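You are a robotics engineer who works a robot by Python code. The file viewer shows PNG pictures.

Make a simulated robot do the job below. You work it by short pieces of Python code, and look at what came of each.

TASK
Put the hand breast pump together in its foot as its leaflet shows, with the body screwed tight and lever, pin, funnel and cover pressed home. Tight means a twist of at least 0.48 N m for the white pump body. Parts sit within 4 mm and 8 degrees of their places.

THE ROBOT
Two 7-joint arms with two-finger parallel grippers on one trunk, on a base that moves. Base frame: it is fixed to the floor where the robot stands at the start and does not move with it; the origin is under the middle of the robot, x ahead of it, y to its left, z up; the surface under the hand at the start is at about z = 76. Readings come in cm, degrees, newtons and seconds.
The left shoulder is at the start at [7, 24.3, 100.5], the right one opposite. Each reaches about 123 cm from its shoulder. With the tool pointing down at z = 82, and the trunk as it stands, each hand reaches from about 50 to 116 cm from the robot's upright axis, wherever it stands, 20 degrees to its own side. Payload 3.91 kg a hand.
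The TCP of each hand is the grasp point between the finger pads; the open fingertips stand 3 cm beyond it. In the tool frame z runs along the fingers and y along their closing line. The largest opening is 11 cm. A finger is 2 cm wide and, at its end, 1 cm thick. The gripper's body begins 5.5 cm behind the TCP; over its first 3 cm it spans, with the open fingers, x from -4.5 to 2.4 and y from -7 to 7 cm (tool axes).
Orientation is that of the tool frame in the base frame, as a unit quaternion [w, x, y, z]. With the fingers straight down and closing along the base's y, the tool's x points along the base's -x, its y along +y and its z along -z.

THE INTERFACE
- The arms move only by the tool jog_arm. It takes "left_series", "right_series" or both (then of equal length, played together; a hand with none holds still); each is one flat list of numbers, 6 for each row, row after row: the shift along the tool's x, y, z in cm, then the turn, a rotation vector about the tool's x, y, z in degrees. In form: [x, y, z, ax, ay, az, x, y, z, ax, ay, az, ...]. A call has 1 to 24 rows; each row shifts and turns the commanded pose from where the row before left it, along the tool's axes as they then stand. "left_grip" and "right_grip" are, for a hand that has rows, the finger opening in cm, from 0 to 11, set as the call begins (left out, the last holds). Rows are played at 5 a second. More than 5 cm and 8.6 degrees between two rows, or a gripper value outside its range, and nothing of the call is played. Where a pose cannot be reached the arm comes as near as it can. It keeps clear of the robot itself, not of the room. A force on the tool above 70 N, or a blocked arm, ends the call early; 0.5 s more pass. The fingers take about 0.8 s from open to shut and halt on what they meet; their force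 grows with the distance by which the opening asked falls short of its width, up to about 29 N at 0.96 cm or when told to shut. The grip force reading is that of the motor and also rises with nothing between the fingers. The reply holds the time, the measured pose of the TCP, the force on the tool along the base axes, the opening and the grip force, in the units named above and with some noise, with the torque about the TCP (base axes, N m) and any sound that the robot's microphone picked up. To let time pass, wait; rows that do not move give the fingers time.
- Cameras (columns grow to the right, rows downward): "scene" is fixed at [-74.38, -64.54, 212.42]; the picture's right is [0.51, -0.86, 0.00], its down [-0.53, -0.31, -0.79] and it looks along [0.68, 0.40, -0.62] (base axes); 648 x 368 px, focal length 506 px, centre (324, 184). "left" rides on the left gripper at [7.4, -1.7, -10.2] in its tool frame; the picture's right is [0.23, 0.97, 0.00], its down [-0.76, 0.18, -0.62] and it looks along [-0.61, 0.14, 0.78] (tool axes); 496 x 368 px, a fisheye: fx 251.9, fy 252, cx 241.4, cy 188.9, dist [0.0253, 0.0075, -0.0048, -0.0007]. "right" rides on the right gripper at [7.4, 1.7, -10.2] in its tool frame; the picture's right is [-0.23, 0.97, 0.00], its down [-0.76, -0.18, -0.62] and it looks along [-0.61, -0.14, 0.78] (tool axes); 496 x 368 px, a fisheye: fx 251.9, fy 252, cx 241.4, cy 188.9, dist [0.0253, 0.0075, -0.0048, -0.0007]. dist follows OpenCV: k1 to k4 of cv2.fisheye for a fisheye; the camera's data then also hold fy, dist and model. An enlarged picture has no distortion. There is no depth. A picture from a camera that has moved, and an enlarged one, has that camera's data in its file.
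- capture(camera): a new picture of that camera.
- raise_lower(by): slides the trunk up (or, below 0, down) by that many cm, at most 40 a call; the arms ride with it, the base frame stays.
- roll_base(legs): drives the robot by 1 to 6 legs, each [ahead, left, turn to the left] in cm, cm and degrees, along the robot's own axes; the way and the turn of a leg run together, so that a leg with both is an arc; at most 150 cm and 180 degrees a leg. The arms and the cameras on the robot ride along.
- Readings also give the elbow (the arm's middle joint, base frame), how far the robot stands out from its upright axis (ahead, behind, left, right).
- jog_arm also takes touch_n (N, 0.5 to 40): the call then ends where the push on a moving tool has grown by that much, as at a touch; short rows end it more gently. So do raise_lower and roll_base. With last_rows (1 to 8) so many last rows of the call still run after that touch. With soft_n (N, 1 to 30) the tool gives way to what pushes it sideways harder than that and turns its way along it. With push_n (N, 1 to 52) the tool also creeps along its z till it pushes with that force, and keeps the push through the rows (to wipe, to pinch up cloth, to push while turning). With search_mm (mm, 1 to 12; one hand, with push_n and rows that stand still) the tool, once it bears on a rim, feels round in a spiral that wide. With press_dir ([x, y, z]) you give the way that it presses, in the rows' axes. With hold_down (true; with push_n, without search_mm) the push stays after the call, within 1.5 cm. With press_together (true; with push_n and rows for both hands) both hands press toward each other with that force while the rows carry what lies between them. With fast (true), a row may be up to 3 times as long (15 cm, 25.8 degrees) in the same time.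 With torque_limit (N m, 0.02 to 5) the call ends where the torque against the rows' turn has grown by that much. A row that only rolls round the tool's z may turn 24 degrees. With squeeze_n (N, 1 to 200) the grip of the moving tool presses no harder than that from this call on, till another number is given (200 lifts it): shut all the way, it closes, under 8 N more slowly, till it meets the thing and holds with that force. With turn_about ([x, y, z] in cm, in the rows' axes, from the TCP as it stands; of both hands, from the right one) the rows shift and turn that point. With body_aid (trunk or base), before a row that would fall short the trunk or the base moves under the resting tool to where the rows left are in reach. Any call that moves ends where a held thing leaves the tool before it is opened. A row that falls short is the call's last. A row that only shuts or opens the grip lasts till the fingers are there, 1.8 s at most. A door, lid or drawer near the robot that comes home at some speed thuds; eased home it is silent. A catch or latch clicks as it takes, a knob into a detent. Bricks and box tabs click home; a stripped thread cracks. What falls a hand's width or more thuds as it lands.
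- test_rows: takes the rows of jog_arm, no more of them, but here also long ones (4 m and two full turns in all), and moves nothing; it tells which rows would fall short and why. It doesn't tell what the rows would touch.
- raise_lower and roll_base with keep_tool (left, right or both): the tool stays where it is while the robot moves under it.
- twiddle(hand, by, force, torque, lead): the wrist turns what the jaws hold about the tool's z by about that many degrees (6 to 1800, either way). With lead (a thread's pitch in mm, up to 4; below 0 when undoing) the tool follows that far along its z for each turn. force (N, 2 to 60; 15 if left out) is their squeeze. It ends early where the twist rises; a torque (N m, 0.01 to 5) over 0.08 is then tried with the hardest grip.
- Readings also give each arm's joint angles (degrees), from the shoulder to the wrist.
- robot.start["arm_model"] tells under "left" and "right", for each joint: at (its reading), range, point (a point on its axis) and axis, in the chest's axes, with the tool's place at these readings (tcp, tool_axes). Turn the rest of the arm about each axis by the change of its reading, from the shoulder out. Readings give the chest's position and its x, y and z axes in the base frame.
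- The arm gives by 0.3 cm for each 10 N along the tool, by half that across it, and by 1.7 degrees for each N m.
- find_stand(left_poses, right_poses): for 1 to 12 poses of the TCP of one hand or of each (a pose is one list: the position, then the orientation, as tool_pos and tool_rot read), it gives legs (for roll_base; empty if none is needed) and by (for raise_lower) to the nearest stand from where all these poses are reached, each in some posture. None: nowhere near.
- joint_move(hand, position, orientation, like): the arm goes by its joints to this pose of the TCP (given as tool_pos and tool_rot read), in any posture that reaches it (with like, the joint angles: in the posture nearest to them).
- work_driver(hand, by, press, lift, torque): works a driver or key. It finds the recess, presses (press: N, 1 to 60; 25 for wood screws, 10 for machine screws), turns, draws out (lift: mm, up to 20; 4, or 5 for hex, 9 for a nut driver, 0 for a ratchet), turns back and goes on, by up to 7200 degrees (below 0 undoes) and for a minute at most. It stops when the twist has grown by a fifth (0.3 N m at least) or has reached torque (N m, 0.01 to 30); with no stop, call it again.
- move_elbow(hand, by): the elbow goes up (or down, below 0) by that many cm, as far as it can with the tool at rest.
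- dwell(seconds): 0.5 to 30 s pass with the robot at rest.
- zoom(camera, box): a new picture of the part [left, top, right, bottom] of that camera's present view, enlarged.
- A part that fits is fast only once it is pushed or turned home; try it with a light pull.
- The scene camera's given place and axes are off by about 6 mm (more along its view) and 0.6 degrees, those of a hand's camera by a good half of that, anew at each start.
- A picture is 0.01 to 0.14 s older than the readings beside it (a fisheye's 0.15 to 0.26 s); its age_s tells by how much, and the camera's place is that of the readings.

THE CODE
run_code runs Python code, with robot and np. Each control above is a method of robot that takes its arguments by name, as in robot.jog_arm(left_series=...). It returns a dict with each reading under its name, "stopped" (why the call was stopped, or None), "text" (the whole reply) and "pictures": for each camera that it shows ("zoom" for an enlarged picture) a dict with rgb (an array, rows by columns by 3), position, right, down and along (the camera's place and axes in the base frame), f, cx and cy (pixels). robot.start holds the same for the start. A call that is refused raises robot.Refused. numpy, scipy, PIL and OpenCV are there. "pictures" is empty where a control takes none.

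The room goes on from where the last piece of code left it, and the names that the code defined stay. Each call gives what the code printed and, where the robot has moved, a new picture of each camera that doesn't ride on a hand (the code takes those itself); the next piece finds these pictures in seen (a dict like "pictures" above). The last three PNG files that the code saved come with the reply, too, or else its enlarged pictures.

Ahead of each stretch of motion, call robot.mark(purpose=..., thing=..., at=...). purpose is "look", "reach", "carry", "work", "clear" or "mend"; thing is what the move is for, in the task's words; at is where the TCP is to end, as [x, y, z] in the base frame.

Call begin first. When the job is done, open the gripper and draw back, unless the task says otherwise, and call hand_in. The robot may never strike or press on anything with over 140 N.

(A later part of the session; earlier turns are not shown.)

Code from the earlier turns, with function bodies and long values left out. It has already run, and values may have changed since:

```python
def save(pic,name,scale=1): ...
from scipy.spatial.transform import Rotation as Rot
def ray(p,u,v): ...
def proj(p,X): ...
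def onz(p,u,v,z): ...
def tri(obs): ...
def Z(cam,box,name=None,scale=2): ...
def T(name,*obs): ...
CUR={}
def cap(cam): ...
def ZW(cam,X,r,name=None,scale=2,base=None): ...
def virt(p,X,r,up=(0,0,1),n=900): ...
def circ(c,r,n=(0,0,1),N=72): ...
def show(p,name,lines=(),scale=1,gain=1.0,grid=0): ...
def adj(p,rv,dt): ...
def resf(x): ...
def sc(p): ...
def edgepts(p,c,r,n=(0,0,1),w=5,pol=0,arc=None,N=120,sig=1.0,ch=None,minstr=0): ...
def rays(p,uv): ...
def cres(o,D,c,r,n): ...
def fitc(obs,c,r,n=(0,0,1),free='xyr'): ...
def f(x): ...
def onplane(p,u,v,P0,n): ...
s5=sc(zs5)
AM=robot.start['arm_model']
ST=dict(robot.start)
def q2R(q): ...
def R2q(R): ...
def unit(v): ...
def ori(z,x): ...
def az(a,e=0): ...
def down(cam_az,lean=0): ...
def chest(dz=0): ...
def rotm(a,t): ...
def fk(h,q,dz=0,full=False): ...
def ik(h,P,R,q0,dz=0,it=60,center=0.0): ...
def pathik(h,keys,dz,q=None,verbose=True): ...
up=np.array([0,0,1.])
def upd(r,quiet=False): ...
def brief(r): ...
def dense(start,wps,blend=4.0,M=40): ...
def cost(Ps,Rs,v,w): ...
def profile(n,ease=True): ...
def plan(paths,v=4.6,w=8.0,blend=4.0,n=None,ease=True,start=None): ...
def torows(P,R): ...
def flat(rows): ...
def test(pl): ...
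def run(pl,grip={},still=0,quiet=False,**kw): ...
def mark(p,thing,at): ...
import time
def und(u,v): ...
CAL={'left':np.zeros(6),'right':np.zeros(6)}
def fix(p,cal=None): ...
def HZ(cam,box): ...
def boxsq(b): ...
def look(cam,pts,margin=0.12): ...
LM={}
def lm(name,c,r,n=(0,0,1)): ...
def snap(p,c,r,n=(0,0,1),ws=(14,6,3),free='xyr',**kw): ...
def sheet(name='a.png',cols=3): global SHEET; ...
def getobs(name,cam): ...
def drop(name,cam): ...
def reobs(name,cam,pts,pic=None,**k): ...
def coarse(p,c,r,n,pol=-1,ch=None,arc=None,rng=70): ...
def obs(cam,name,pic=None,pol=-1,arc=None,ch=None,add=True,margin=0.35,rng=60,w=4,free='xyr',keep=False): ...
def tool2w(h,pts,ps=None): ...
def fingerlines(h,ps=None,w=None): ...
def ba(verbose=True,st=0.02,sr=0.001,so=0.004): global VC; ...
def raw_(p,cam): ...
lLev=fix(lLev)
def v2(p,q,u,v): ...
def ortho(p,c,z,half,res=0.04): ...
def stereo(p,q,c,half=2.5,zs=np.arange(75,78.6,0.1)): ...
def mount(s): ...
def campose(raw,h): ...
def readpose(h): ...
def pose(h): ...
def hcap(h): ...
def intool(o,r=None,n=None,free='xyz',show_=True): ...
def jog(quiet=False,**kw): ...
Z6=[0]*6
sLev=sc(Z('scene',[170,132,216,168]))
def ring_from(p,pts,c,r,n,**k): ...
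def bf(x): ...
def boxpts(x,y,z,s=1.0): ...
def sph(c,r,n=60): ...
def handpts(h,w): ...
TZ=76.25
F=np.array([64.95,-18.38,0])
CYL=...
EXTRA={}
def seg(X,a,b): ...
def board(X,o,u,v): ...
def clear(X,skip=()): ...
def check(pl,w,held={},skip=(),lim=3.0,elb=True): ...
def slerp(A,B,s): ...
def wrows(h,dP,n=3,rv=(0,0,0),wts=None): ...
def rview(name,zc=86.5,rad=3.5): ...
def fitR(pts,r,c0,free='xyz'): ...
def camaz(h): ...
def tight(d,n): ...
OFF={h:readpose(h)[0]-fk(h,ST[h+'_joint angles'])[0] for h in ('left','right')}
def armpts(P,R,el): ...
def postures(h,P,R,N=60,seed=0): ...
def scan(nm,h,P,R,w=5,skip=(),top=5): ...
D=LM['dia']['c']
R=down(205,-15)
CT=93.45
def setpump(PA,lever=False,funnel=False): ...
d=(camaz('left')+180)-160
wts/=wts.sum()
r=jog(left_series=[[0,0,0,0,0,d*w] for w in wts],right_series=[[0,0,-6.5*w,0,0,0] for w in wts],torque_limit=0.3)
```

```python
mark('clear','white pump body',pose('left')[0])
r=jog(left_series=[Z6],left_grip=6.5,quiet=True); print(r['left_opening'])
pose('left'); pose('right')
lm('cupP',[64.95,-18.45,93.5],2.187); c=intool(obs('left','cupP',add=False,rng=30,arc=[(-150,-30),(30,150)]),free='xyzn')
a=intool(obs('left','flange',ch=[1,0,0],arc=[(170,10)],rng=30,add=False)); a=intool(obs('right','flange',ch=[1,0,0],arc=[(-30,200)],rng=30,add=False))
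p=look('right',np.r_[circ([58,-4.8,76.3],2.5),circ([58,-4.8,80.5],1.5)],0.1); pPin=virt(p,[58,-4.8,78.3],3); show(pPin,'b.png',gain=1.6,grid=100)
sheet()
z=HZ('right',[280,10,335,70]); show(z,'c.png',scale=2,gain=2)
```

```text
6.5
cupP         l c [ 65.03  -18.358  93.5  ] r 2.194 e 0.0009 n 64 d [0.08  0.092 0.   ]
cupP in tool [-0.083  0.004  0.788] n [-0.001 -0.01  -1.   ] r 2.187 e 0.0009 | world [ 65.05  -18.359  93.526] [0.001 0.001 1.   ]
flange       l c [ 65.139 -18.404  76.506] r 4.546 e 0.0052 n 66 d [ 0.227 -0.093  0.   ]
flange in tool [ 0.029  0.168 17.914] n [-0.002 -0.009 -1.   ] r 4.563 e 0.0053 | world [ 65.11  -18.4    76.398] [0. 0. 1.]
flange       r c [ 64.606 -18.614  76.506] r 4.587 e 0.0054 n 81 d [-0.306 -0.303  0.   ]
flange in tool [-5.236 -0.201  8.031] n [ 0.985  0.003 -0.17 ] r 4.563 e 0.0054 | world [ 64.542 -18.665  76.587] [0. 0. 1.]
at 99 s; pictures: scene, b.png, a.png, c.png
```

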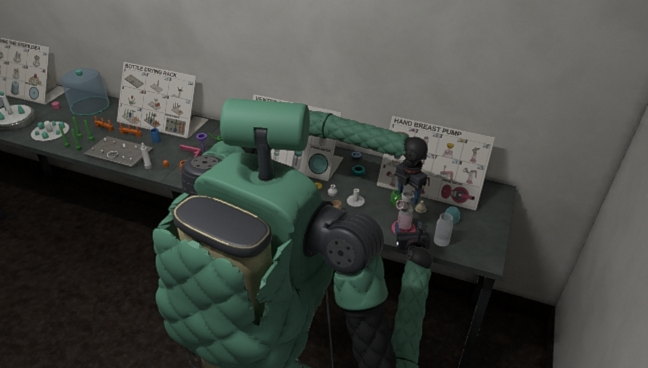

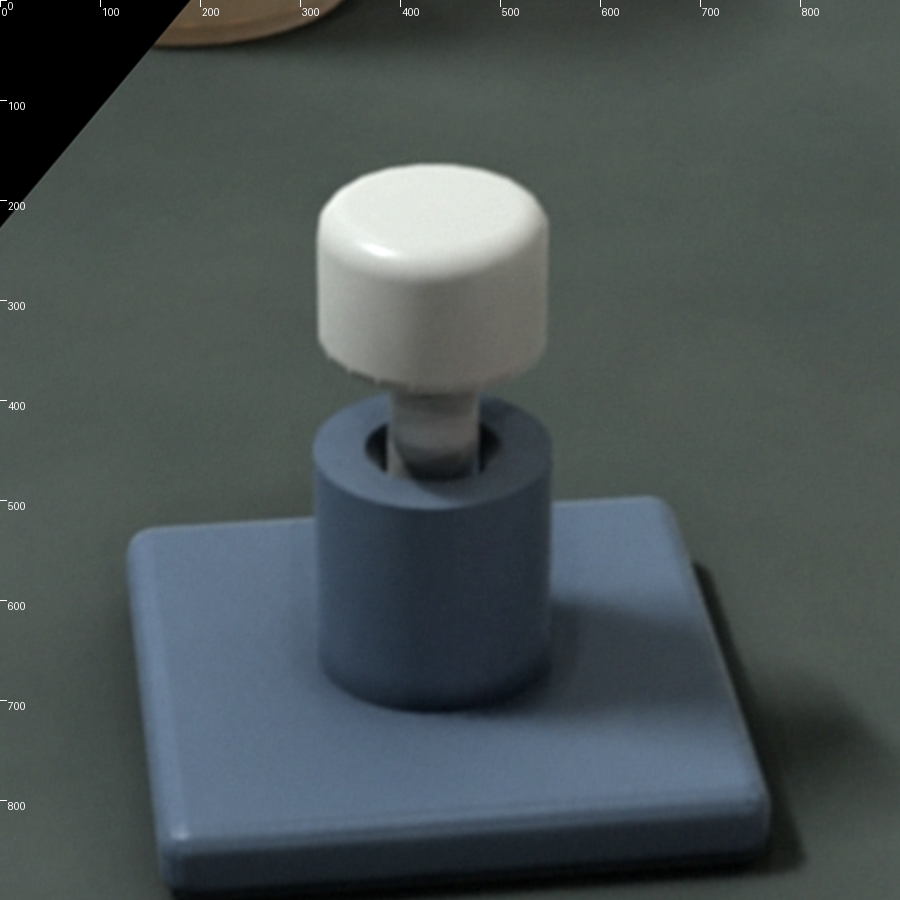

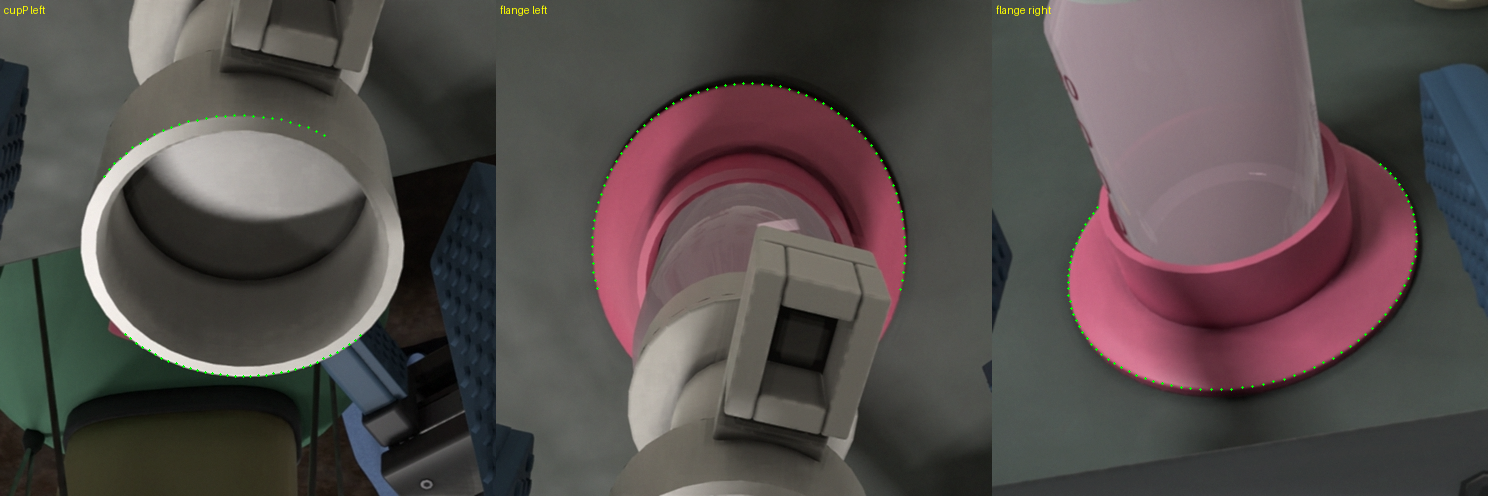

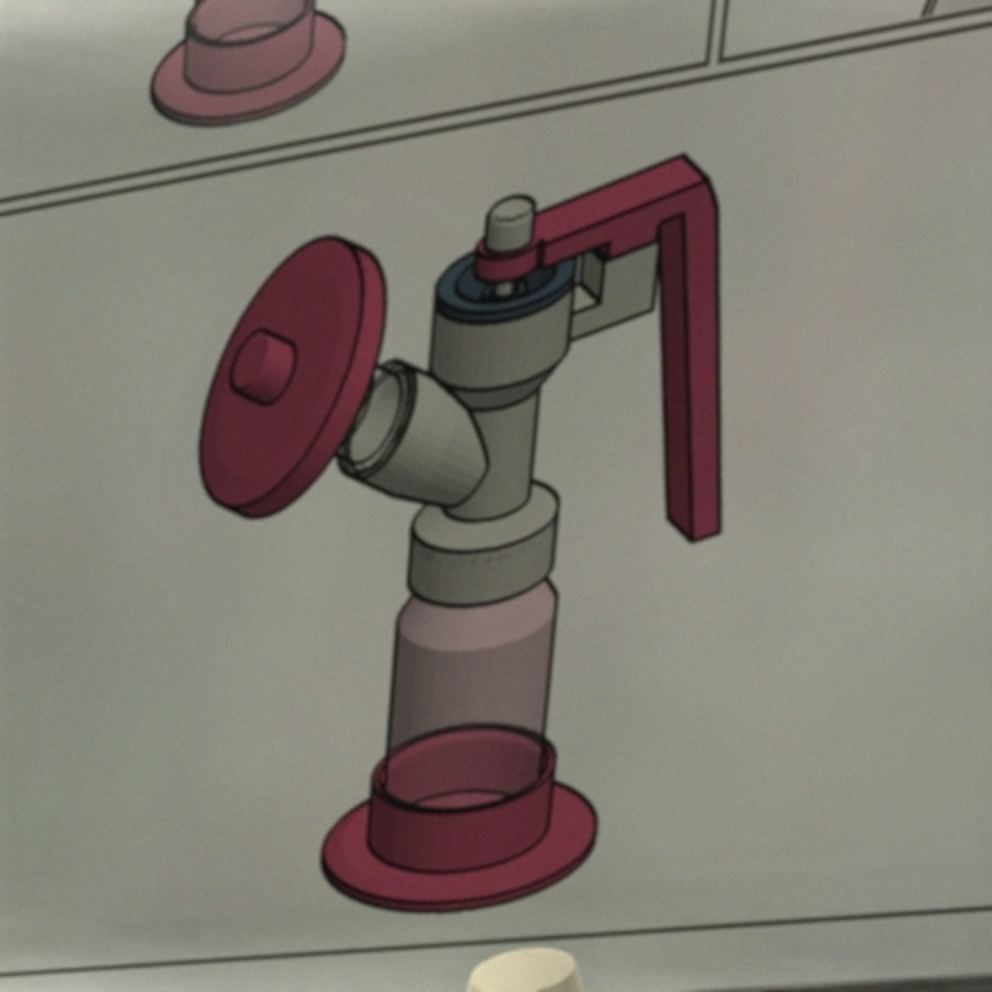

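```python
ba(verbose=['purple','cup','neck','dia','flange'])
def fixv(p):
    raw=p['raw']; v=VC.get((raw['cam'],raw['t']))
    return fix(p,CAL[raw['cam']]+v) if v is not None else fix(p)
lv=fixv(lLev); ZL=TZ+1.65
pts={k:onz(lv,u/2,v/2,ZL) for k,(u,v) in dict(armEndTop=(586,250),armEndBot=(605,285),armTopL=(335,362),armBotL=(335,395),hEndOut=(498,874),hEndIn=(540,860),hOut=(422,722),hIn=(458,690)).items()}
for k,v in pts.items(): print(k,v)
e_=unit(pts['armEndTop']-pts['armTopL']); h_=unit(pts['hEndOut']-pts['hOut']); print(np.degrees(np.arctan2(e_[1],e_[0])),np.degrees(np.arctan2(h_[1],h_[0])))
sl=sc(sLev) if False else sLev
for k,(u,v) in dict(hEndOut=(398,263),hEndIn=(383,280),corner1=(775,340),corner2=(803,355),inner=(768,368),armEnd=(716,487),purp=(823,80)).items(): print(k,onz(sl,u/2,v/2,ZL if k!='purp' else LM['purple']['c'][2]))
```

```text
left cal [ 0.176 -0.39   0.376] [ 0.099 -0.075 -0.256] sd [0.029 0.044 0.092] [0.082 0.077 0.077]
right cal [-0.252  0.003 -0.373] [ 0.278 -0.149  0.13 ] sd [0.03  0.042 0.088] [0.083 0.075 0.073]
  cup        [56.523 61.225 84.657  2.193] sd [0.049 0.075 0.141 0.01 ] views 4
  dia        [97.13  19.403 78.052  2.197] sd [0.099 0.078 0.12  0.007] views 2
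  flange     [ 64.968 -18.387  76.445   4.574] sd [0.051 0.041 0.095 0.013] views 6
  neck       [58.037 71.967 85.592  1.894] sd [0.056 0.11  0.139 0.009] views 3
  purple     [62.112 79.608 87.7    2.21 ] sd [0.065 0.145 0.136 0.012] views 2
  poor: [] finger [0.96  0.115 2.958]
  view corr rms 0.07456854927159765 0.03234462537533583
armEndTop [58.901 81.81  77.9  ]
armEndBot [58.701 82.414 77.9  ]
armTopL [62.698 83.294 77.9  ]
armBotL [62.803 83.873 77.9  ]
hEndOut [61.83  94.283 77.9  ]
hEndIn [61.065 94.01  77.9  ]
hOut [62.57  90.536 77.9  ]
hIn [61.882 89.891 77.9  ]
-158.65423422597692 101.17003501918732
hEndOut [62.503 94.9   77.9  ]
hEndIn [61.802 94.708 77.9  ]
corner1 [64.554 85.263 77.9  ]
corner2 [64.419 84.302 77.9  ]
inner [63.613 84.637 77.9  ]
armEnd [59.433 82.461 77.9  ]
purp [62.653 80.222 87.7  ]
at 99 s; pictures: none, as the robot has not moved
```

```python
CYL['purple']=(62.15,79.65,2.25,87.8)
hend=np.array([61.45,94.15,TZ+0.8]); hdir=az(101.3)
for ln in (10,15,20,25):
    for s in (3.0,4.0):
        R=down(101.3,ln); G=hend-hdir*s; P=G-R[:,2]*2.5
        out=[]
        for k,v in handpts('left',3.5).items():
            c=clear(P+v@R.T); kk=min(c,key=c.get); out.append(f'{k}:{kk} {c[kk]:.1f}')
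        print(ln,s,P,out)
zs=Z('scene',[120,110,215,180]); show(zs,'a.png',scale=2,gain=1.4,grid=100); zs=sc(zs)
```

```text
10 3.0 [62.123 90.782 79.512] ['finger:table 0.1', 'body:purple 2.6', 'wrist:purple 5.0', 'cam:post 10.0']
10 4.0 [62.319 89.802 79.512] ['finger:table 0.1', 'body:purple 1.7', 'wrist:purple 4.4', 'cam:purple 9.8']
15 3.0 [62.165 90.574 79.465] ['finger:table 0.1', 'body:purple 1.6', 'wrist:purple 3.8', 'cam:purple 9.4']
15 4.0 [62.361 89.593 79.465] ['finger:table 0.1', 'body:purple 0.6', 'wrist:purple 3.2', 'cam:purple 8.7']
20 3.0 [62.205 90.37  79.399] ['finger:table 0.0', 'body:purple 0.6', 'wrist:purple 2.8', 'cam:purple 8.2']
20 4.0 [62.401 89.389 79.399] ['finger:table 0.0', 'body:purple 0.0', 'wrist:purple 2.1', 'cam:purple 7.5']
25 3.0 [62.245 90.172 79.316] ['finger:table 0.0', 'body:purple 0.0', 'wrist:purple 1.6', 'cam:purple 7.0']
25 4.0 [62.441 89.191 79.316] ['finger:table 0.0', 'body:purple 0.0', 'wrist:purple 1.0', 'cam:purple 6.4']
at 99 s; pictures: a.png
```

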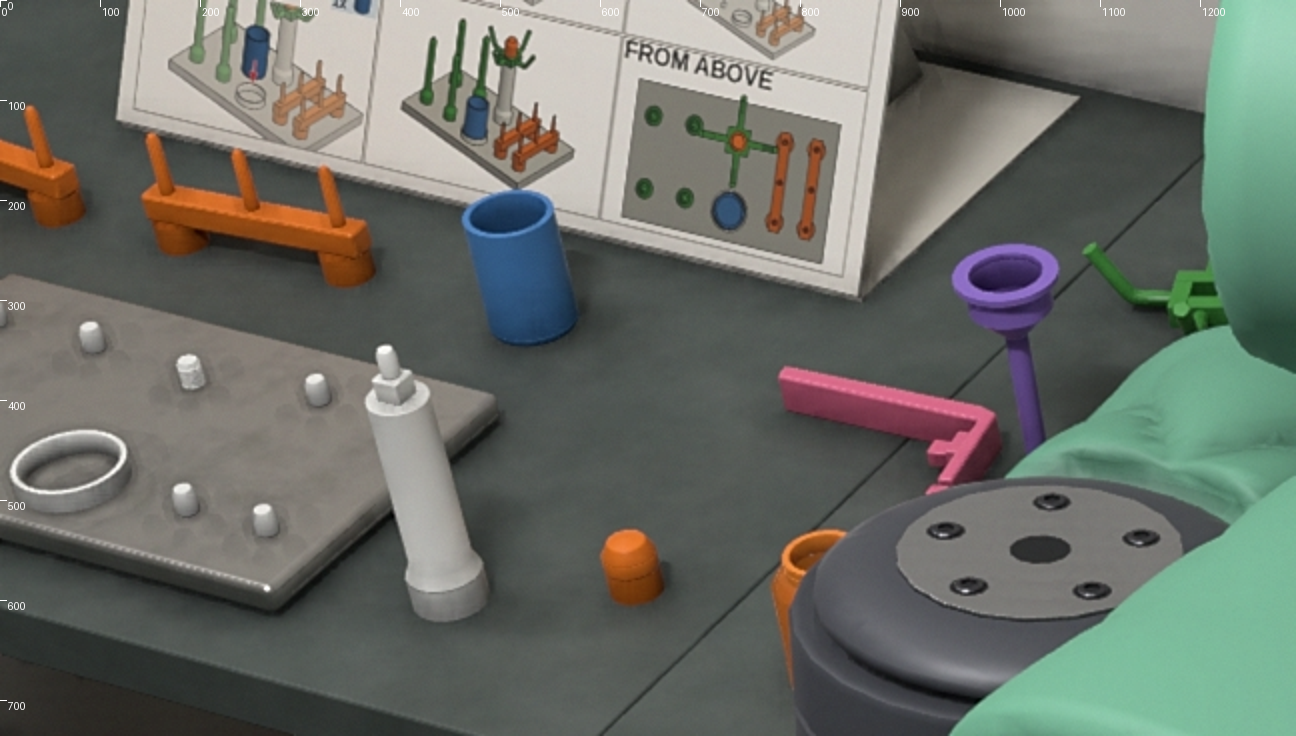

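```python
F=np.array([65.0,-18.4,0]); CT=93.52; PA=160; setpump(PA)
b=onz(zs,447/2,595/2,TZ); CYL['post']=(b[0],b[1],2.2,90); b=onz(zs,532/2,320/2,TZ); CYL['bluecup']=(b[0],b[1],2.6,83); print(CYL['post'],CYL['bluecup'])
def check(pl,w,held={},skip=(),lim=3.0,q0=None,dz=0):
    res={}; W={}; Q={}
    for h,(P,R) in pl.items():
        D=handpts(h,w[h]); q=np.array(q0[h] if q0 and h in q0 else ST[h+'_joint angles']); W[h]=[]; rg=np.array(AM[h]['range']); mm=(1e9,); worst=0; els=[]
        if h in held: D['held']=held[h]
        for i in range(len(P)):
            parts={k:P[i]+v@R[i].T for k,v in D.items()}
            q,ep,er,pts=ik(h,P[i]-OFF[h],R[i],q,dz,it=10,center=0.01); el=pts[3]+OFF[h]; els.append(el[2]); worst=max(worst,ep,er)
            m=np.minimum(q-rg[:,0],rg[:,1]-q); mm=min(mm,(round(m.min()),int(m.argmin())+1,i))
            parts['arm']=armpts(P[i],R[i],el)
            W[h].append(np.vstack(list(parts.values())))
            for k,X in parts.items():
                for o,d in clear(X,skip).items():
                    if d<res.get((h,k,o),(lim+3*(k=='arm'),))[0]: res[(h,k,o)]=(round(float(d),1),i)
        print(h,'end q',np.round(q),'elbow',np.round(el),'min elbow z %.0f'%min(els),'worst err %.2f'%worst,'margin(joint,row)',mm); Q[h]=q
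    for k,v in sorted(res.items(),key=lambda x:x[1]): print('  ',k,v)
    from scipy.spatial import cKDTree
    if len(W)==1:
        h=next(iter(W)); o='left' if h=='right' else 'right'; P,R=pose(o)
        X=np.vstack([P+v@R.T for v in handpts(o,ST[o+'_opening']).values()]+[armpts(P,R,np.array(ST[o+'_elbow']))]); W[o]=[X]*len(W[h])
    dd=[cKDTree(a).query(b)[0].min() for a,b in zip(W['left'],W['right'])]; print('   hand-hand min',round(min(dd),1),'at row',int(np.argmin(dd)),'of',len(dd)-1)
    return Q
PL,RL=pose('left'); PR,RR=pose('right')
G=hend-hdir*3.8
wpsL=[(PL+[0,0,7],RL,4),([61,75,100],down(90),10),([G[0],G[1],89],down(101.3))]
RD=down(205,-15)
wpsR=[(PR-RR[:,2]*3+[0,0,2],RR,3),([52,-21,96],slerp(RR,down(150),0.55),6),([57,-10,104],down(165))]
pl=plan({'left':wpsL,'right':wpsR}); Q=check(pl,{'left':6.5,'right':7.6}); test(pl)
D=LM['dia']['c']; PDg=D+[0,0,-0.1]-RD[:,2]*2.45
pl2=plan({'right':[(PDg+[-12,-7,16],RD,8),(PDg-RD[:,2]*7,RD)]},start={'right':(pl['right'][0][-1],pl['right'][1][-1])}); Q2=check(pl2,{'right':6},q0=Q)
```

```text
(np.float64(43.621256377242446), np.float64(97.17948936917146), 2.2, 90) (np.float64(61.03476511626761), np.float64(109.6825579972086), 2.6, 83)
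left end q [ 77.  86. -90.  75.  93. -77. -89.] elbow [ 15.  78. 119.] min elbow z 112 worst err 0.00 margin(joint,row) (20, 4, 11)
right end q [  66.   38.  -60.  129.   84. -113.   99.] elbow [ 49. -56. 104.] min elbow z 71 worst err 0.00 margin(joint,row) (2, 6, 26)
   ('left', 'finger', 'body') (0.8, 0)
   ('left', 'finger', 'port') (2.0, 0)
   hand-hand min 7.9 at row 0 of 27
rows 27 test: every row is in reach
right end q [ 75.   3. -81.  60.  65. -77.  32.] elbow [ 60. -23. 107.] min elbow z 105 worst err 0.00 margin(joint,row) (3, 6, 0)
   ('right', 'body', 'midleaf') (0.6, 11)
   ('right', 'body', 'wall') (3.0, 13)
   ('right', 'wrist', 'midleaf') (3.0, 13)
   hand-hand min 0.1 at row 12 of 13
at 99 s; pictures: scene
```

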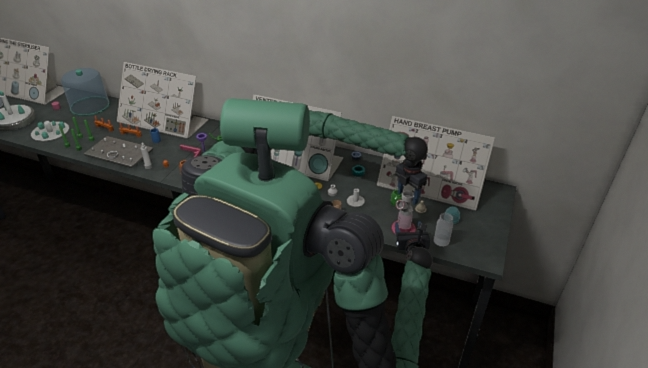

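```python
RD=down(208,-20); PDg=D+[0,0,-0.1]-RD[:,2]*2.45
Rm=ori(az(45,-52),az(128)); Rm2=ori(az(45,-66),az(185))
wpsR=[(PR-RR[:,2]*3+[0,0,2],RR,3),([52,-17,94],Rm,6),([62,0,98],Rm2)]
pl=plan({'left':wpsL,'right':wpsR}); Q=check(pl,{'left':6.5,'right':7.6}); test(pl)
def elbow_up(h,q,P,R,by):
    q=np.array(q,float); z0=fk(h,q,0,True)[2][3][2]
    for i in range(200):
        p,r,pts,axs=fk(h,q,0,True); J=np.vstack([np.cross(axs,p-pts).T/30,axs.T]); n=np.linalg.svd(J)[2][-1]
        dzz=np.cross(axs[:3],pts[3]-pts[:3])[:,2]@n[:3]
        if (pts[3][2]-z0-by)*np.sign(by)>0: break
        q=ik(h,P-OFF[h],R,q+np.sign(dzz*by)*n*1.0,it=3)[0]
    return q
q1=elbow_up('right',Q['right'],pl['right'][0][-1],pl['right'][1][-1],12); print(q1)
pl2=plan({'right':[([88,10,92],RD,6),(PDg-RD[:,2]*6,RD,1),(PDg,RD)]},start={'right':(pl['right'][0][-1],pl['right'][1][-1])}); Q2=check(pl2,{'right':6},q0={'right':q1})
```

```text
left end q [ 77.  86. -90.  75.  93. -77. -89.] elbow [ 15.  78. 119.] min elbow z 112 worst err 0.00 margin(joint,row) (20, 4, 11)
right end q [ 54.  31. -57. 127.  57. -97.  76.] elbow [ 47. -50.  94.] min elbow z 71 worst err 0.00 margin(joint,row) (0, 4, 16)
   ('left', 'finger', 'body') (0.8, 0)
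   ('right', 'finger', 'port') (1.5, 12)
   ('left', 'finger', 'port') (2.0, 0)
   hand-hand min 7.9 at row 0 of 27
rows 27 test: every row is in reach
[ 70.14   36.973 -74.875 127.204  63.213 -83.847  83.788]
right end q [ 73.   2. -85.  56.  64. -66.  29.] elbow [ 59. -22. 104.] min elbow z 104 worst err 0.00 margin(joint,row) (17, 4, 0)
   ('right', 'finger', 'table') (0.8, 12)
   ('right', 'body', 'wall') (1.7, 12)
   ('right', 'body', 'midleaf') (1.9, 10)
   ('right', 'body', 'pumpleaf') (2.8, 8)
   ('right', 'finger', 'wall') (3.0, 12)
   ('right', 'arm', 'body') (3.3, 12)
   ('right', 'arm', 'socket') (5.1, 12)
   ('right', 'arm', 'port') (5.7, 12)
   hand-hand min 0.1 at row 2 of 12
at 99 s; pictures: scene
```

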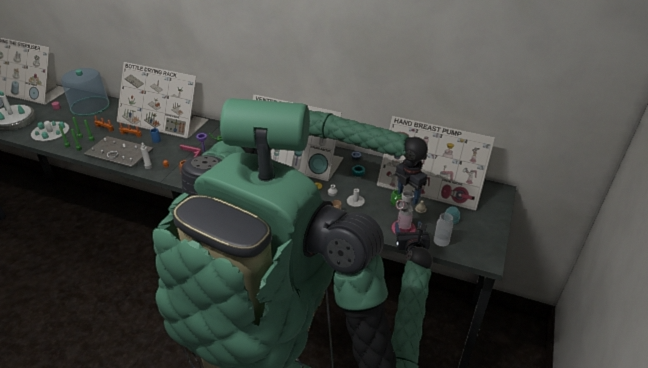

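```python
Rm=ori(az(38,-32),az(38,58)+0.5*az(128)); Rm2=ori(az(48,-68),az(180))
wpsR=[(PR-RR[:,2]*2+[0,0,3],RR,3),([55.5,-23.5,100],Rm,6),([66,-1,101],Rm2)]
pl=plan({'left':wpsL,'right':wpsR}); Q=check(pl,{'left':6.5,'right':7.6},lim=4); test(pl)
q1=elbow_up('right',Q['right'],pl['right'][0][-1],pl['right'][1][-1],20); print(q1)
pl2=plan({'right':[([88,10,92],RD,6),(PDg-RD[:,2]*6,RD,1),(PDg,RD)]},start={'right':(pl['right'][0][-1],pl['right'][1][-1])}); Q2=check(pl2,{'right':6},q0={'right':q1})
```

```text
left end q [ 77.  86. -90.  75.  93. -77. -89.] elbow [ 15.  78. 119.] min elbow z 112 worst err 0.00 margin(joint,row) (20, 4, 11)
right end q [ 59.  31. -57. 122.  63. -97.  78.] elbow [ 49. -50.  97.] min elbow z 70 worst err 0.09 margin(joint,row) (0, 4, 6)
   ('left', 'finger', 'body') (0.8, 0)
   ('left', 'finger', 'port') (2.0, 0)
   ('left', 'finger', 'socket') (3.0, 0)
   ('right', 'finger', 'bottle') (3.1, 0)
   ('right', 'finger', 'port') (3.3, 2)
   ('right', 'finger', 'body') (3.4, 0)
   ('right', 'body', 'table') (3.4, 0)
   ('right', 'finger', 'clear') (4.0, 0)
   hand-hand min 7.9 at row 0 of 27
rows 27 test: every row is in reach
[ 86.21   38.621 -87.929 122.101  74.373 -73.73   87.247]
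right end q [ 77.   2. -95.  56.  72. -62.  31.] elbow [ 60. -22. 108.] min elbow z 108 worst err 0.00 margin(joint,row) (22, 4, 0)
   ('right', 'finger', 'table') (0.8, 11)
   ('right', 'body', 'wall') (1.7, 11)
   ('right', 'body', 'midleaf') (1.8, 9)
   ('right', 'body', 'pumpleaf') (2.8, 7)
   ('right', 'finger', 'wall') (3.0, 11)
   hand-hand min 0.1 at row 0 of 11
at 99 s; pictures: scene
```

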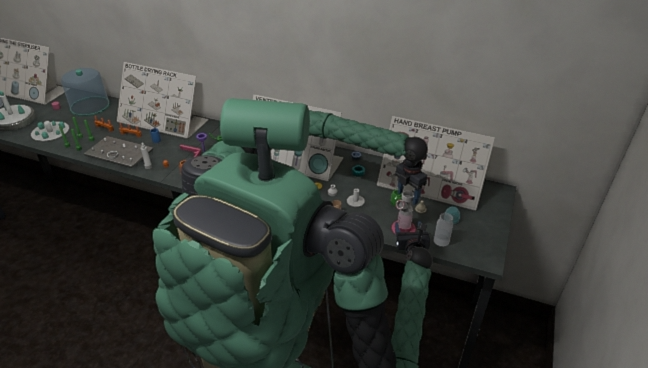

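```python
def quick(h,P,R,w,q,skip=(),held=None,dz=0):
    X=np.vstack(list(handpts(h,w).values())+([held] if held is not None else []))[::2]; rg=np.array(AM[h]['range']); q=np.array(q,float); mm=1e9; cm=1e9; ca=1e9; err=0
    for i in range(1,len(P)):
        q,ep,er,pts=ik(h,P[i]-OFF[h],R[i],q,dz,it=5,center=0.01); mm=min(mm,np.minimum(q-rg[:,0],rg[:,1]-q).min()); err=max(err,ep)
        cm=min(cm,min(clear(P[i]+X@R[i].T,skip).values())); ca=min(ca,min(clear(armpts(P[i],R[i],pts[3]+OFF[h])[::2],skip).values()))
    return mm,cm,ca,err,q
def mk(x):
    R1=Rot.from_rotvec(np.radians(x[3:6])).as_matrix()@RR; R2=Rot.from_rotvec(np.radians(x[9:12])).as_matrix()@ori(az(55,-40),az(55,50)+0.6*az(145))
    return [(x[0:3],R1,3),(x[6:9],R2,6),([66,-1,101],Rm2)]
def score(x):
    p=plan({'right':mk(x)},start={'right':(PR,RR)})['right']; mm,cm,ca,err,q=quick('right',*p,7.6,ST['right_joint angles'])
    return min(mm/2.2,cm,ca,3.2)-0.02*len(p[0]),mm,cm,len(p[0])
x=np.array([58,-24,89,0,0,5,58.5,-25,101,0,0,0.]); best=score(x); print(best); rs=np.random.RandomState(1); t0=time.time()
while time.time()-t0<45:
    y=x+rs.randn(12)*np.array([1,1,2,4,4,4,1.5,1.5,1.5,7,7,7])*(rs.rand(12)<0.4); s=score(y)
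    if s[0]>best[0]: x,best=y,s
print(x,best); wpsR=mk(x)
pl=plan({'left':wpsL,'right':wpsR}); Q=check(pl,{'left':6.5,'right':7.6},lim=4); test(pl)
```

```text
(np.float64(2.047628818411231), np.float64(6.559445972590481), np.float64(2.4876288184112307), 22)
[ 57.778 -24.337  88.701  -8.071  -7.338  12.246  59.852 -24.635 102.685
   3.637  11.046  -6.55 ] (2.7600000000000002, np.float64(7.539041339824564), np.float64(3.222987049965239), 22)
left end q [ 77.  86. -90.  75.  93. -77. -89.] elbow [ 15.  78. 119.] min elbow z 112 worst err 0.00 margin(joint,row) (20, 4, 11)
right end q [ 62.  33. -60. 122.  65. -94.  80.] elbow [ 50. -51. 100.] min elbow z 71 worst err 0.00 margin(joint,row) (8, 4, 5)
   ('left', 'finger', 'body') (0.8, 0)
   ('left', 'finger', 'port') (2.0, 0)
   ('left', 'finger', 'socket') (3.0, 0)
   ('right', 'finger', 'bottle') (3.1, 0)
   ('right', 'finger', 'clear') (3.1, 3)
   ('right', 'finger', 'port') (3.1, 4)
   ('right', 'finger', 'body') (3.4, 0)
   ('right', 'body', 'table') (3.4, 0)
   ('right', 'body', 'clear') (3.4, 4)
   hand-hand min 7.9 at row 0 of 27
rows 27 test: every row is in reach
at 99 s; pictures: scene
```

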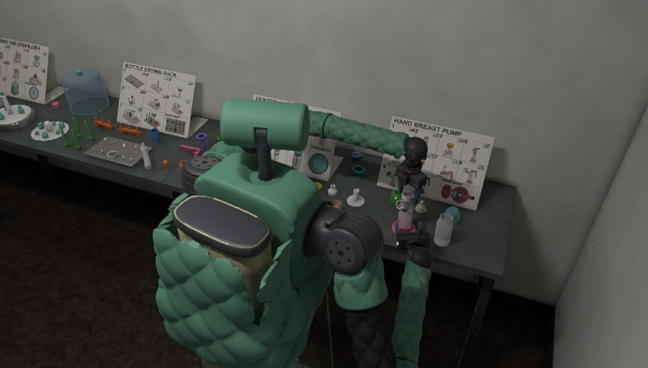

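```python
wpsL=[(PL+[0,0,6],RL,4),([61.5,77,98.5],down(90),10),([G[0],G[1],92],down(101.3))]
pl=plan({'left':wpsL,'right':wpsR},v=4.95); Q=check(pl,{'left':6.5,'right':7.6},lim=3)
mark('reach','diaphragm (right hand) and lever (left hand)',[66,-1,101])
r=run(pl,grip={'right':6.3})
pose('left'); pose('right'); save(CUR['right'],'b.png',2); save(CUR['left'],'a.png',2)
```

```text
left end q [ 78.  86. -88.  76.  92. -80. -89.] elbow [ 14.  78. 119.] min elbow z 112 worst err 0.00 margin(joint,row) (21, 4, 9)
right end q [ 62.  33. -60. 122.  65. -94.  79.] elbow [ 50. -51. 100.] min elbow z 71 worst err 0.00 margin(joint,row) (8, 4, 5)
   ('left', 'finger', 'body') (0.8, 0)
   ('left', 'finger', 'port') (2.0, 0)
   hand-hand min 7.9 at row 0 of 25
t 106.2 stopped: None
  left [62.06, 90.44, 91.9] z [-0.001 -0.002 -1.   ] x [-0.196  0.981 -0.001] open 6.5 gf 0.1 F [0.1, 0.6, 0.1] T [0.01, -0.01, -0.01] q [67.3, 87.1, -76.1, 77.7, 90.7, -80.8, -88.3] elb [13.18, 77.8, 119.3]
  right [65.89, -0.87, 100.89] z [ 0.245  0.282 -0.928] x [-0.969  0.073 -0.234] open 6.29 gf 0.1 F [0.1, 0.9, -0.3] T [0.01, 0.01, 0.02] q [57.9, 32.0, -55.9, 123.1, 62.7, -97.0, 78.0] elb [48.21, -50.17, 97.42]
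  text: left joints allow a turn about the tool's z of: [80.0, -260.0] | right joints allow a turn about the tool's z of: [100.0, -260.0]
at 106 s; pictures: scene, b.png, a.png
```

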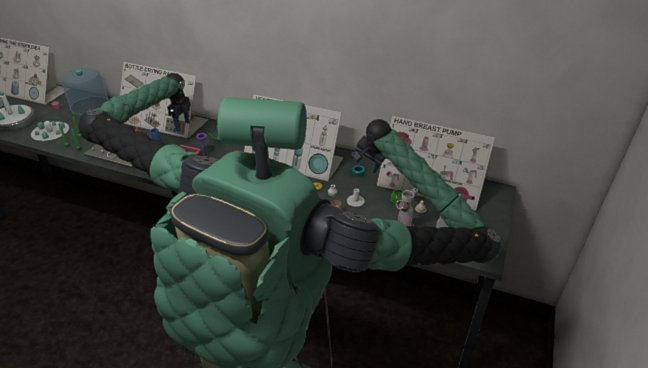

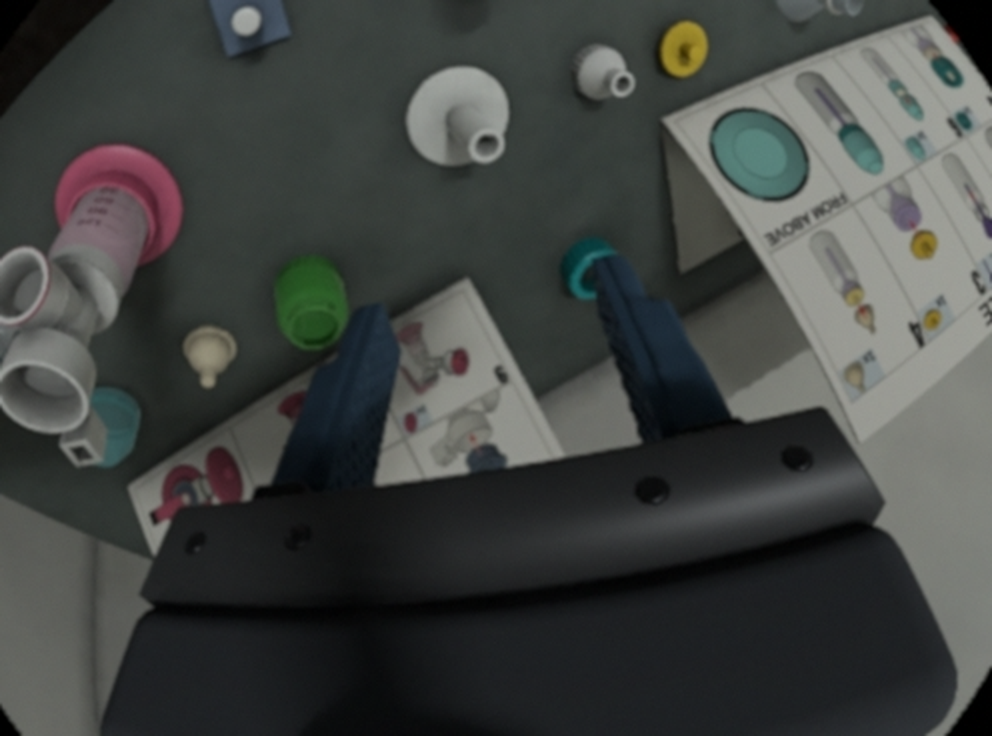

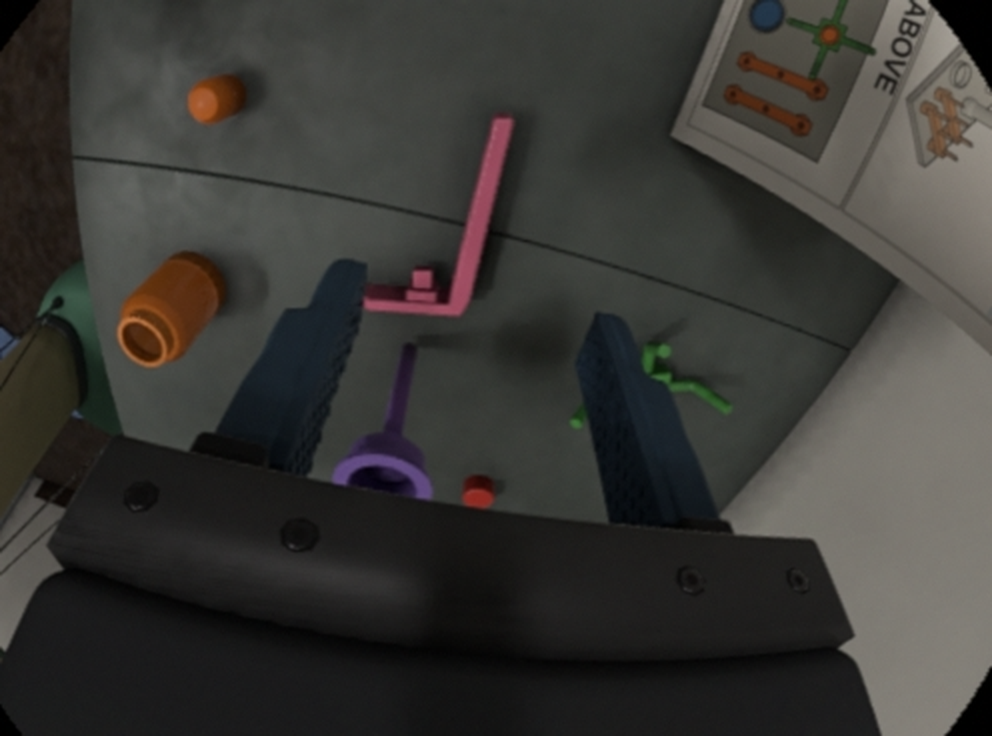

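```python
lA=look('left',[[58,81,76],[65,84,78],[61,95,78],[63,95,76]],0.1); show(lA,'a.png',scale=2,gain=1.6,grid=100)
lB=look('left',[[58,81,78],[65,83.5,78],[61,86,76],[65,86,76]],0.1); show(lB,'b.png',scale=2,gain=1.6,grid=100)
lm('pinhead',[58,-4.8,79.9],0.72); lm('cupP',[65.05,-18.36,93.52],2.187)
obs('right','wtube',margin=0.9); obs('right','wsmall',margin=0.9); obs('right','pinhead',margin=2,add=False); o=obs('right','cupP',add=False); intool(o); obs('right','flange',ch=[1,0,0],arc=[(180,40)],add=False); obs('left','purple',ch=[0,0,1],arc=[(190,360)])
sheet('c.png')
print('leaflet corners',tri([(CUR['right'],862/2,441/2),(s5,954/2,202/2)]),onz(CUR['right'],662/2,120/2,76.7),onz(CUR['right'],681/2,272/2,76.5),onz(CUR['right'],468/2,278/2,76.7),'wall',onz(CUR['right'],580/2,377/2,TZ),onz(CUR['right'],750/2,293/2,TZ))
```

```text
wtube        r c [69.564  5.059 82.091] r 1.097 e 0.0000 n 116 d [-0.127  0.004  0.   ]
wsmall       r c [69.352 15.934 79.985] r 0.900 e 0.0001 n 117 d [-0.1    0.022  0.   ]
pinhead      r c [57.901 -4.733 79.9  ] r 0.762 e 0.0103 n 115 d [-0.099  0.067  0.   ]
cupP         r c [ 64.662 -18.539  93.52 ] r 2.198 e 0.0003 n 101 d [-0.388 -0.179  0.   ]
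cupP in tool [  1.678 -18.914   1.45 ] n [-0.236  0.29  -0.927] r 2.187 e 0.0002 | world [ 64.619 -18.459  93.595] [0. 0. 1.]
flange       r c [ 64.632 -18.456  76.445] r 4.574 e 0.0013 n 67 d [-0.336 -0.068  0.   ]
purple       l c [62.029 79.819 87.7  ] r 2.212 e 0.0004 n 53 d [-0.083  0.211  0.   ]
leaflet corners (array([ 90.226,  24.104, 102.574]), array([0.236, 0.236])) [74.904 21.413 76.7  ] [93.486 24.215 76.5  ] [83.144  2.063 76.7  ] wall [103.878  10.959  76.25 ] [102.865  36.386  76.25 ]
at 106 s; pictures: a.png, b.png, c.png
```

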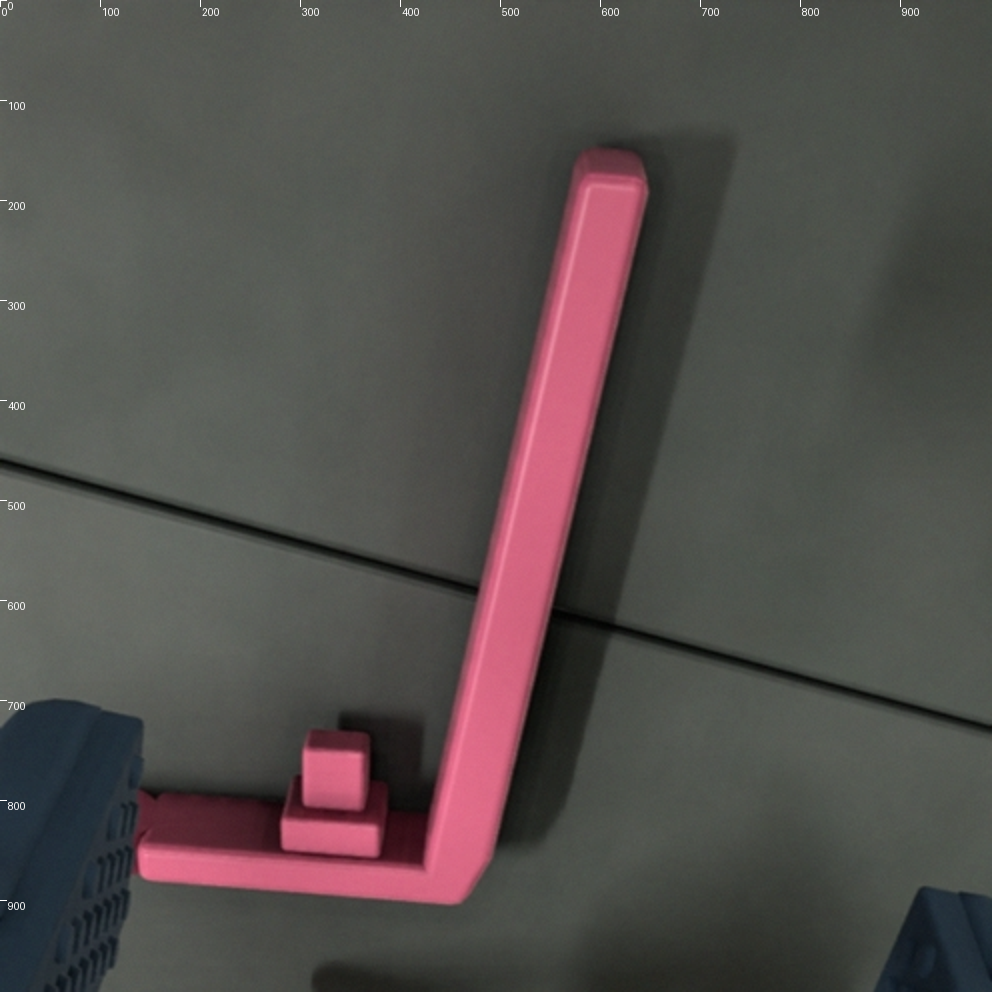

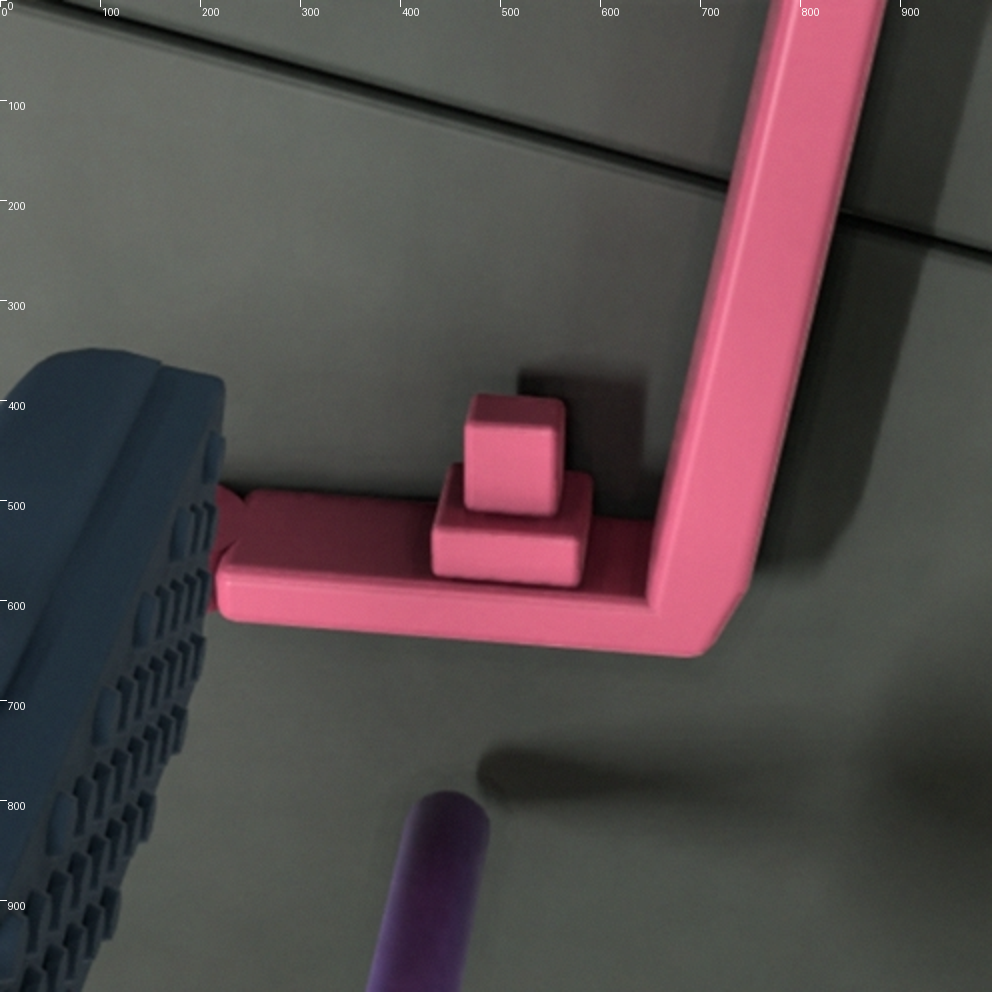

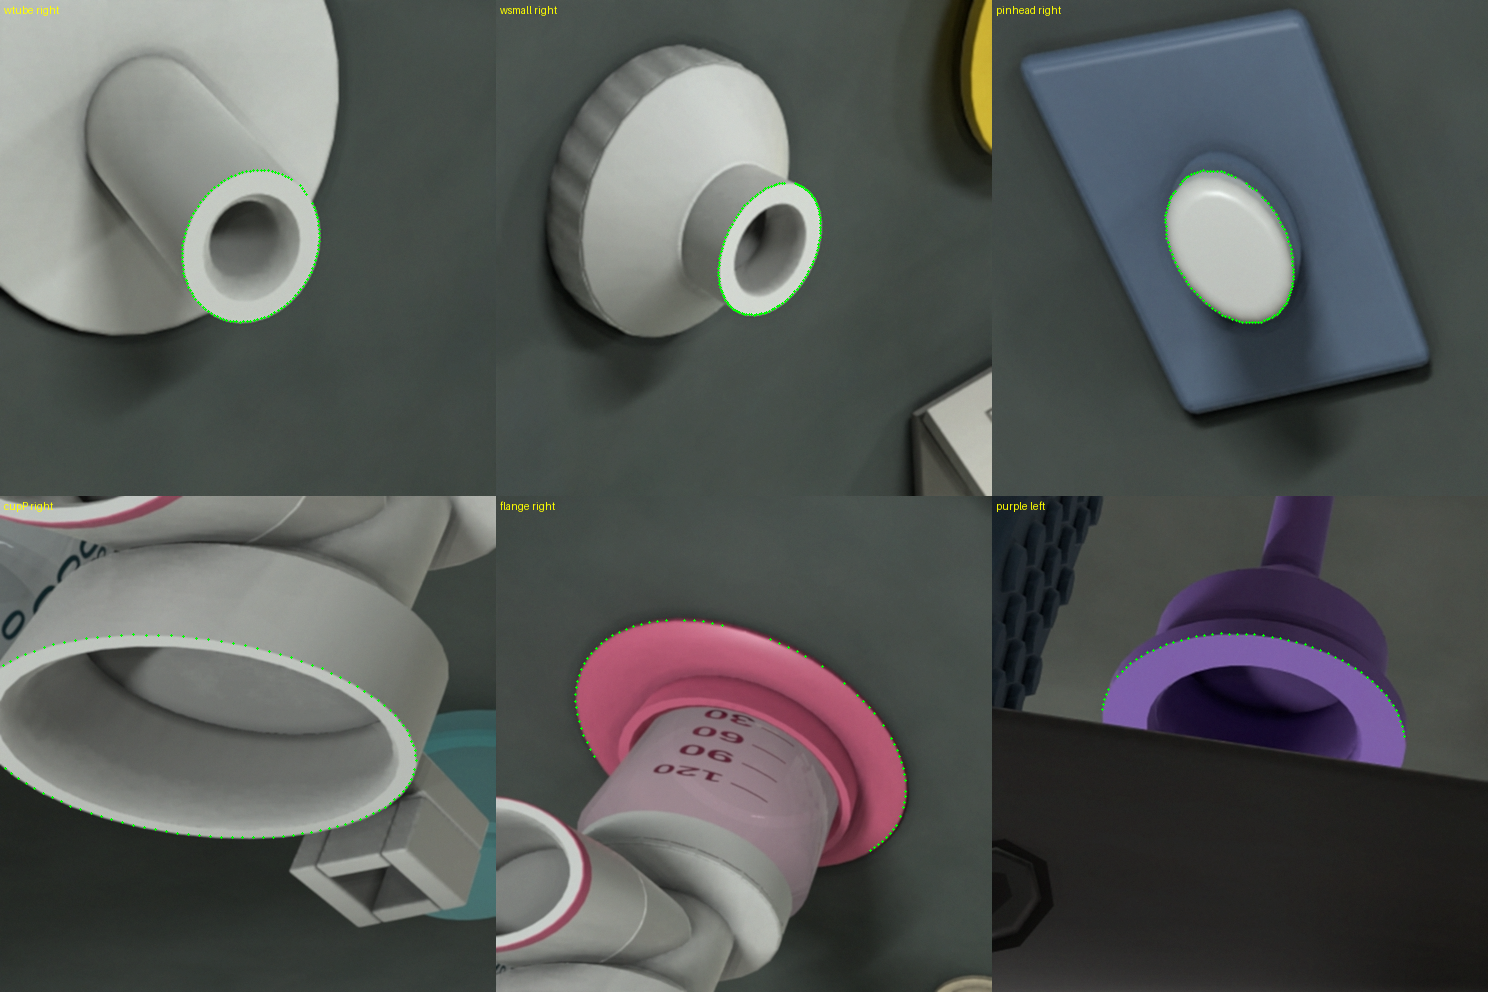

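```python
ba(verbose=['purple'])
lv=fixv(lLev); a_=fixv(lA); b_=fixv(lB)
# outer sharp-ish corners on the upper side face
T('arm end, top side',(lv,586,248),(b_,220,620))
T('arm end, under side',(lv,606,288),(b_,218,568))
T('handle end out',(lv,497,876),(a_,647,180))
T('handle end in',(lv,541,860),(a_,575,172))
T('peg tip eye side',(lv,500,414),(b_,465,423))
T('peg tip handle side',(lv,443,437),(b_,560,428))
T('block eye side',(lv,483,371),(b_,432,527))
T('block handle side',(lv,388,409),(b_,583,536))
for z in (77.7,77.85,78.0): 
    t=onz(b_,225/2,570/2,z); bt=onz(b_,245/2,490/2,TZ); print(z,t,bt)
```

```text
left cal [ 0.175 -0.395  0.424] [ 0.095 -0.055 -0.265] sd [0.029 0.043 0.08 ] [0.081 0.074 0.073]
right cal [-0.253 -0.003 -0.328] [ 0.276 -0.129  0.097] sd [0.029 0.041 0.081] [0.077 0.073 0.069]
  purple     [62.104 79.708 87.619  2.217] sd [0.052 0.068 0.094 0.007] views 3
  poor: [] finger [0.958 0.103 2.956]
  view corr rms 0.07201315849600406 0.03470139784001272
arm end, top side [58.864 81.818 77.894] [0.007 0.007]
arm end, under side [58.66  82.467 77.953] [0.002 0.002]
handle end out [61.783 94.268 77.982] [0.02 0.02]
handle end in [60.958 93.97  77.963] [0.045 0.045]
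peg tip eye side [60.506 84.88  77.404] [0.007 0.007]
peg tip handle side [61.425 85.231 77.377] [0.014 0.014]
block eye side [60.583 83.799 77.794] [0.006 0.006]
block handle side [62.073 84.349 77.755] [0.001 0.001]
77.7 [58.73  82.316 77.7  ] [58.626 82.48  76.25 ]
77.85 [58.732 82.411 77.85 ] [58.626 82.48  76.25 ]
78.0 [58.734 82.505 78.   ] [58.626 82.48  76.25 ]
at 106 s; pictures: none, as the robot has not moved
```

```python
ZL=77.93
g=lambda p,u,v,z=ZL: onz(p,u/2,v/2,z)
t0_,t1_=g(b_,240,622),g(b_,690,657); eL=unit(t0_-t1_); dL=np.cross(eL,up); print('e az',np.degrees(np.arctan2(eL[1],eL[0])),'d',dL)
pegc=(g(b_,465,470,77.42)+g(b_,560,474,77.42))/2; O=pegc-dL*((pegc-t0_)@dL); O[2]=(TZ+78.0)/2
LF=lambda X: np.array([(X-O)@eL,(X-O)@dL,(X-O)@up])
for k,X in dict(armEnd=g(b_,218,595),under=g(b_,400,581),pegE=g(b_,465,470,77.42),pegH=g(b_,560,474,77.42),pegTip=g(b_,512,425,77.42),blockE=g(b_,432,550,77.78),blockH=g(b_,581,560,77.78),blockBot=g(b_,450,528,77.78),
  cornerTop=g(b_,703,657),cornerOut=g(b_,750,585),inner=g(b_,648,600),hOut1=g(a_,495,850),hOut2=g(a_,647,192),hIn1=g(a_,432,840),hIn2=g(a_,578,180),hEnd=g(a_,612,174),
  eyeTop=onz(lv,645/2,193/2,O[2]),eyeEnd=onz(lv,726/2,208/2,O[2])).items(): print(k,LF(X))
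h1=(g(a_,495,850)+g(a_,432,840))/2; h2=(g(a_,647,192)+g(a_,578,180))/2; hdir=unit(h2-h1); print('handle az',np.degrees(np.arctan2(hdir[1],hdir[0])),h2)
mark('reach','diaphragm',PDg)
r=upd(robot.move_elbow(hand='right',by=24))
```

```text
e az -160.3384896387944 d [-0.336  0.942  0.   ]
armEnd [3.087 0.316 0.805]
under [1.136 0.664 0.805]
pegE [0.502 1.772 0.295]
pegH [-0.502  1.815  0.295]
pegTip [0.011 2.338 0.295]
blockE [0.811 0.985 0.655]
blockH [-0.775  1.008  0.655]
blockBot [0.619 1.267 0.655]
cornerTop [-2.145  0.013  0.805]
cornerOut [-2.594  0.953  0.805]
inner [-1.516  0.671  0.805]
hOut1 [-2.623  1.076  0.805]
hOut2 [-3.853 10.591  0.805]
hIn1 [-1.608  1.167  0.805]
hIn2 [-2.98  10.648  0.805]
hEnd [-3.394 10.75   0.805]
eyeTop [ 4.002 -0.033  0.   ]
eyeEnd [4.918 0.688 0.   ]
handle az 101.86138917676776 [61.408 94.024 77.93 ]
t 108.4 stopped: None
  left [62.03, 90.4, 91.83] z [-0.001 -0.002 -1.   ] x [-0.194  0.981 -0.001] open 6.5 gf 0.0 F [-0.3, 0.4, 1.0] T [-0.01, -0.03, -0.02] q [67.4, 87.1, -76.2, 77.7, 90.7, -80.8, -88.3] elb [12.99, 78.12, 119.48]
  right [65.93, -0.89, 100.86] z [ 0.245  0.28  -0.928] x [-0.969  0.075 -0.234] open 6.29 gf 0.1 F [-0.8, -0.4, 0.0] T [0.0, 0.02, -0.01] q [88.6, 39.6, -90.9, 123.1, 74.7, -71.0, 88.2] elb [50.89, -55.5, 120.08]
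at 108 s; pictures: scene
```

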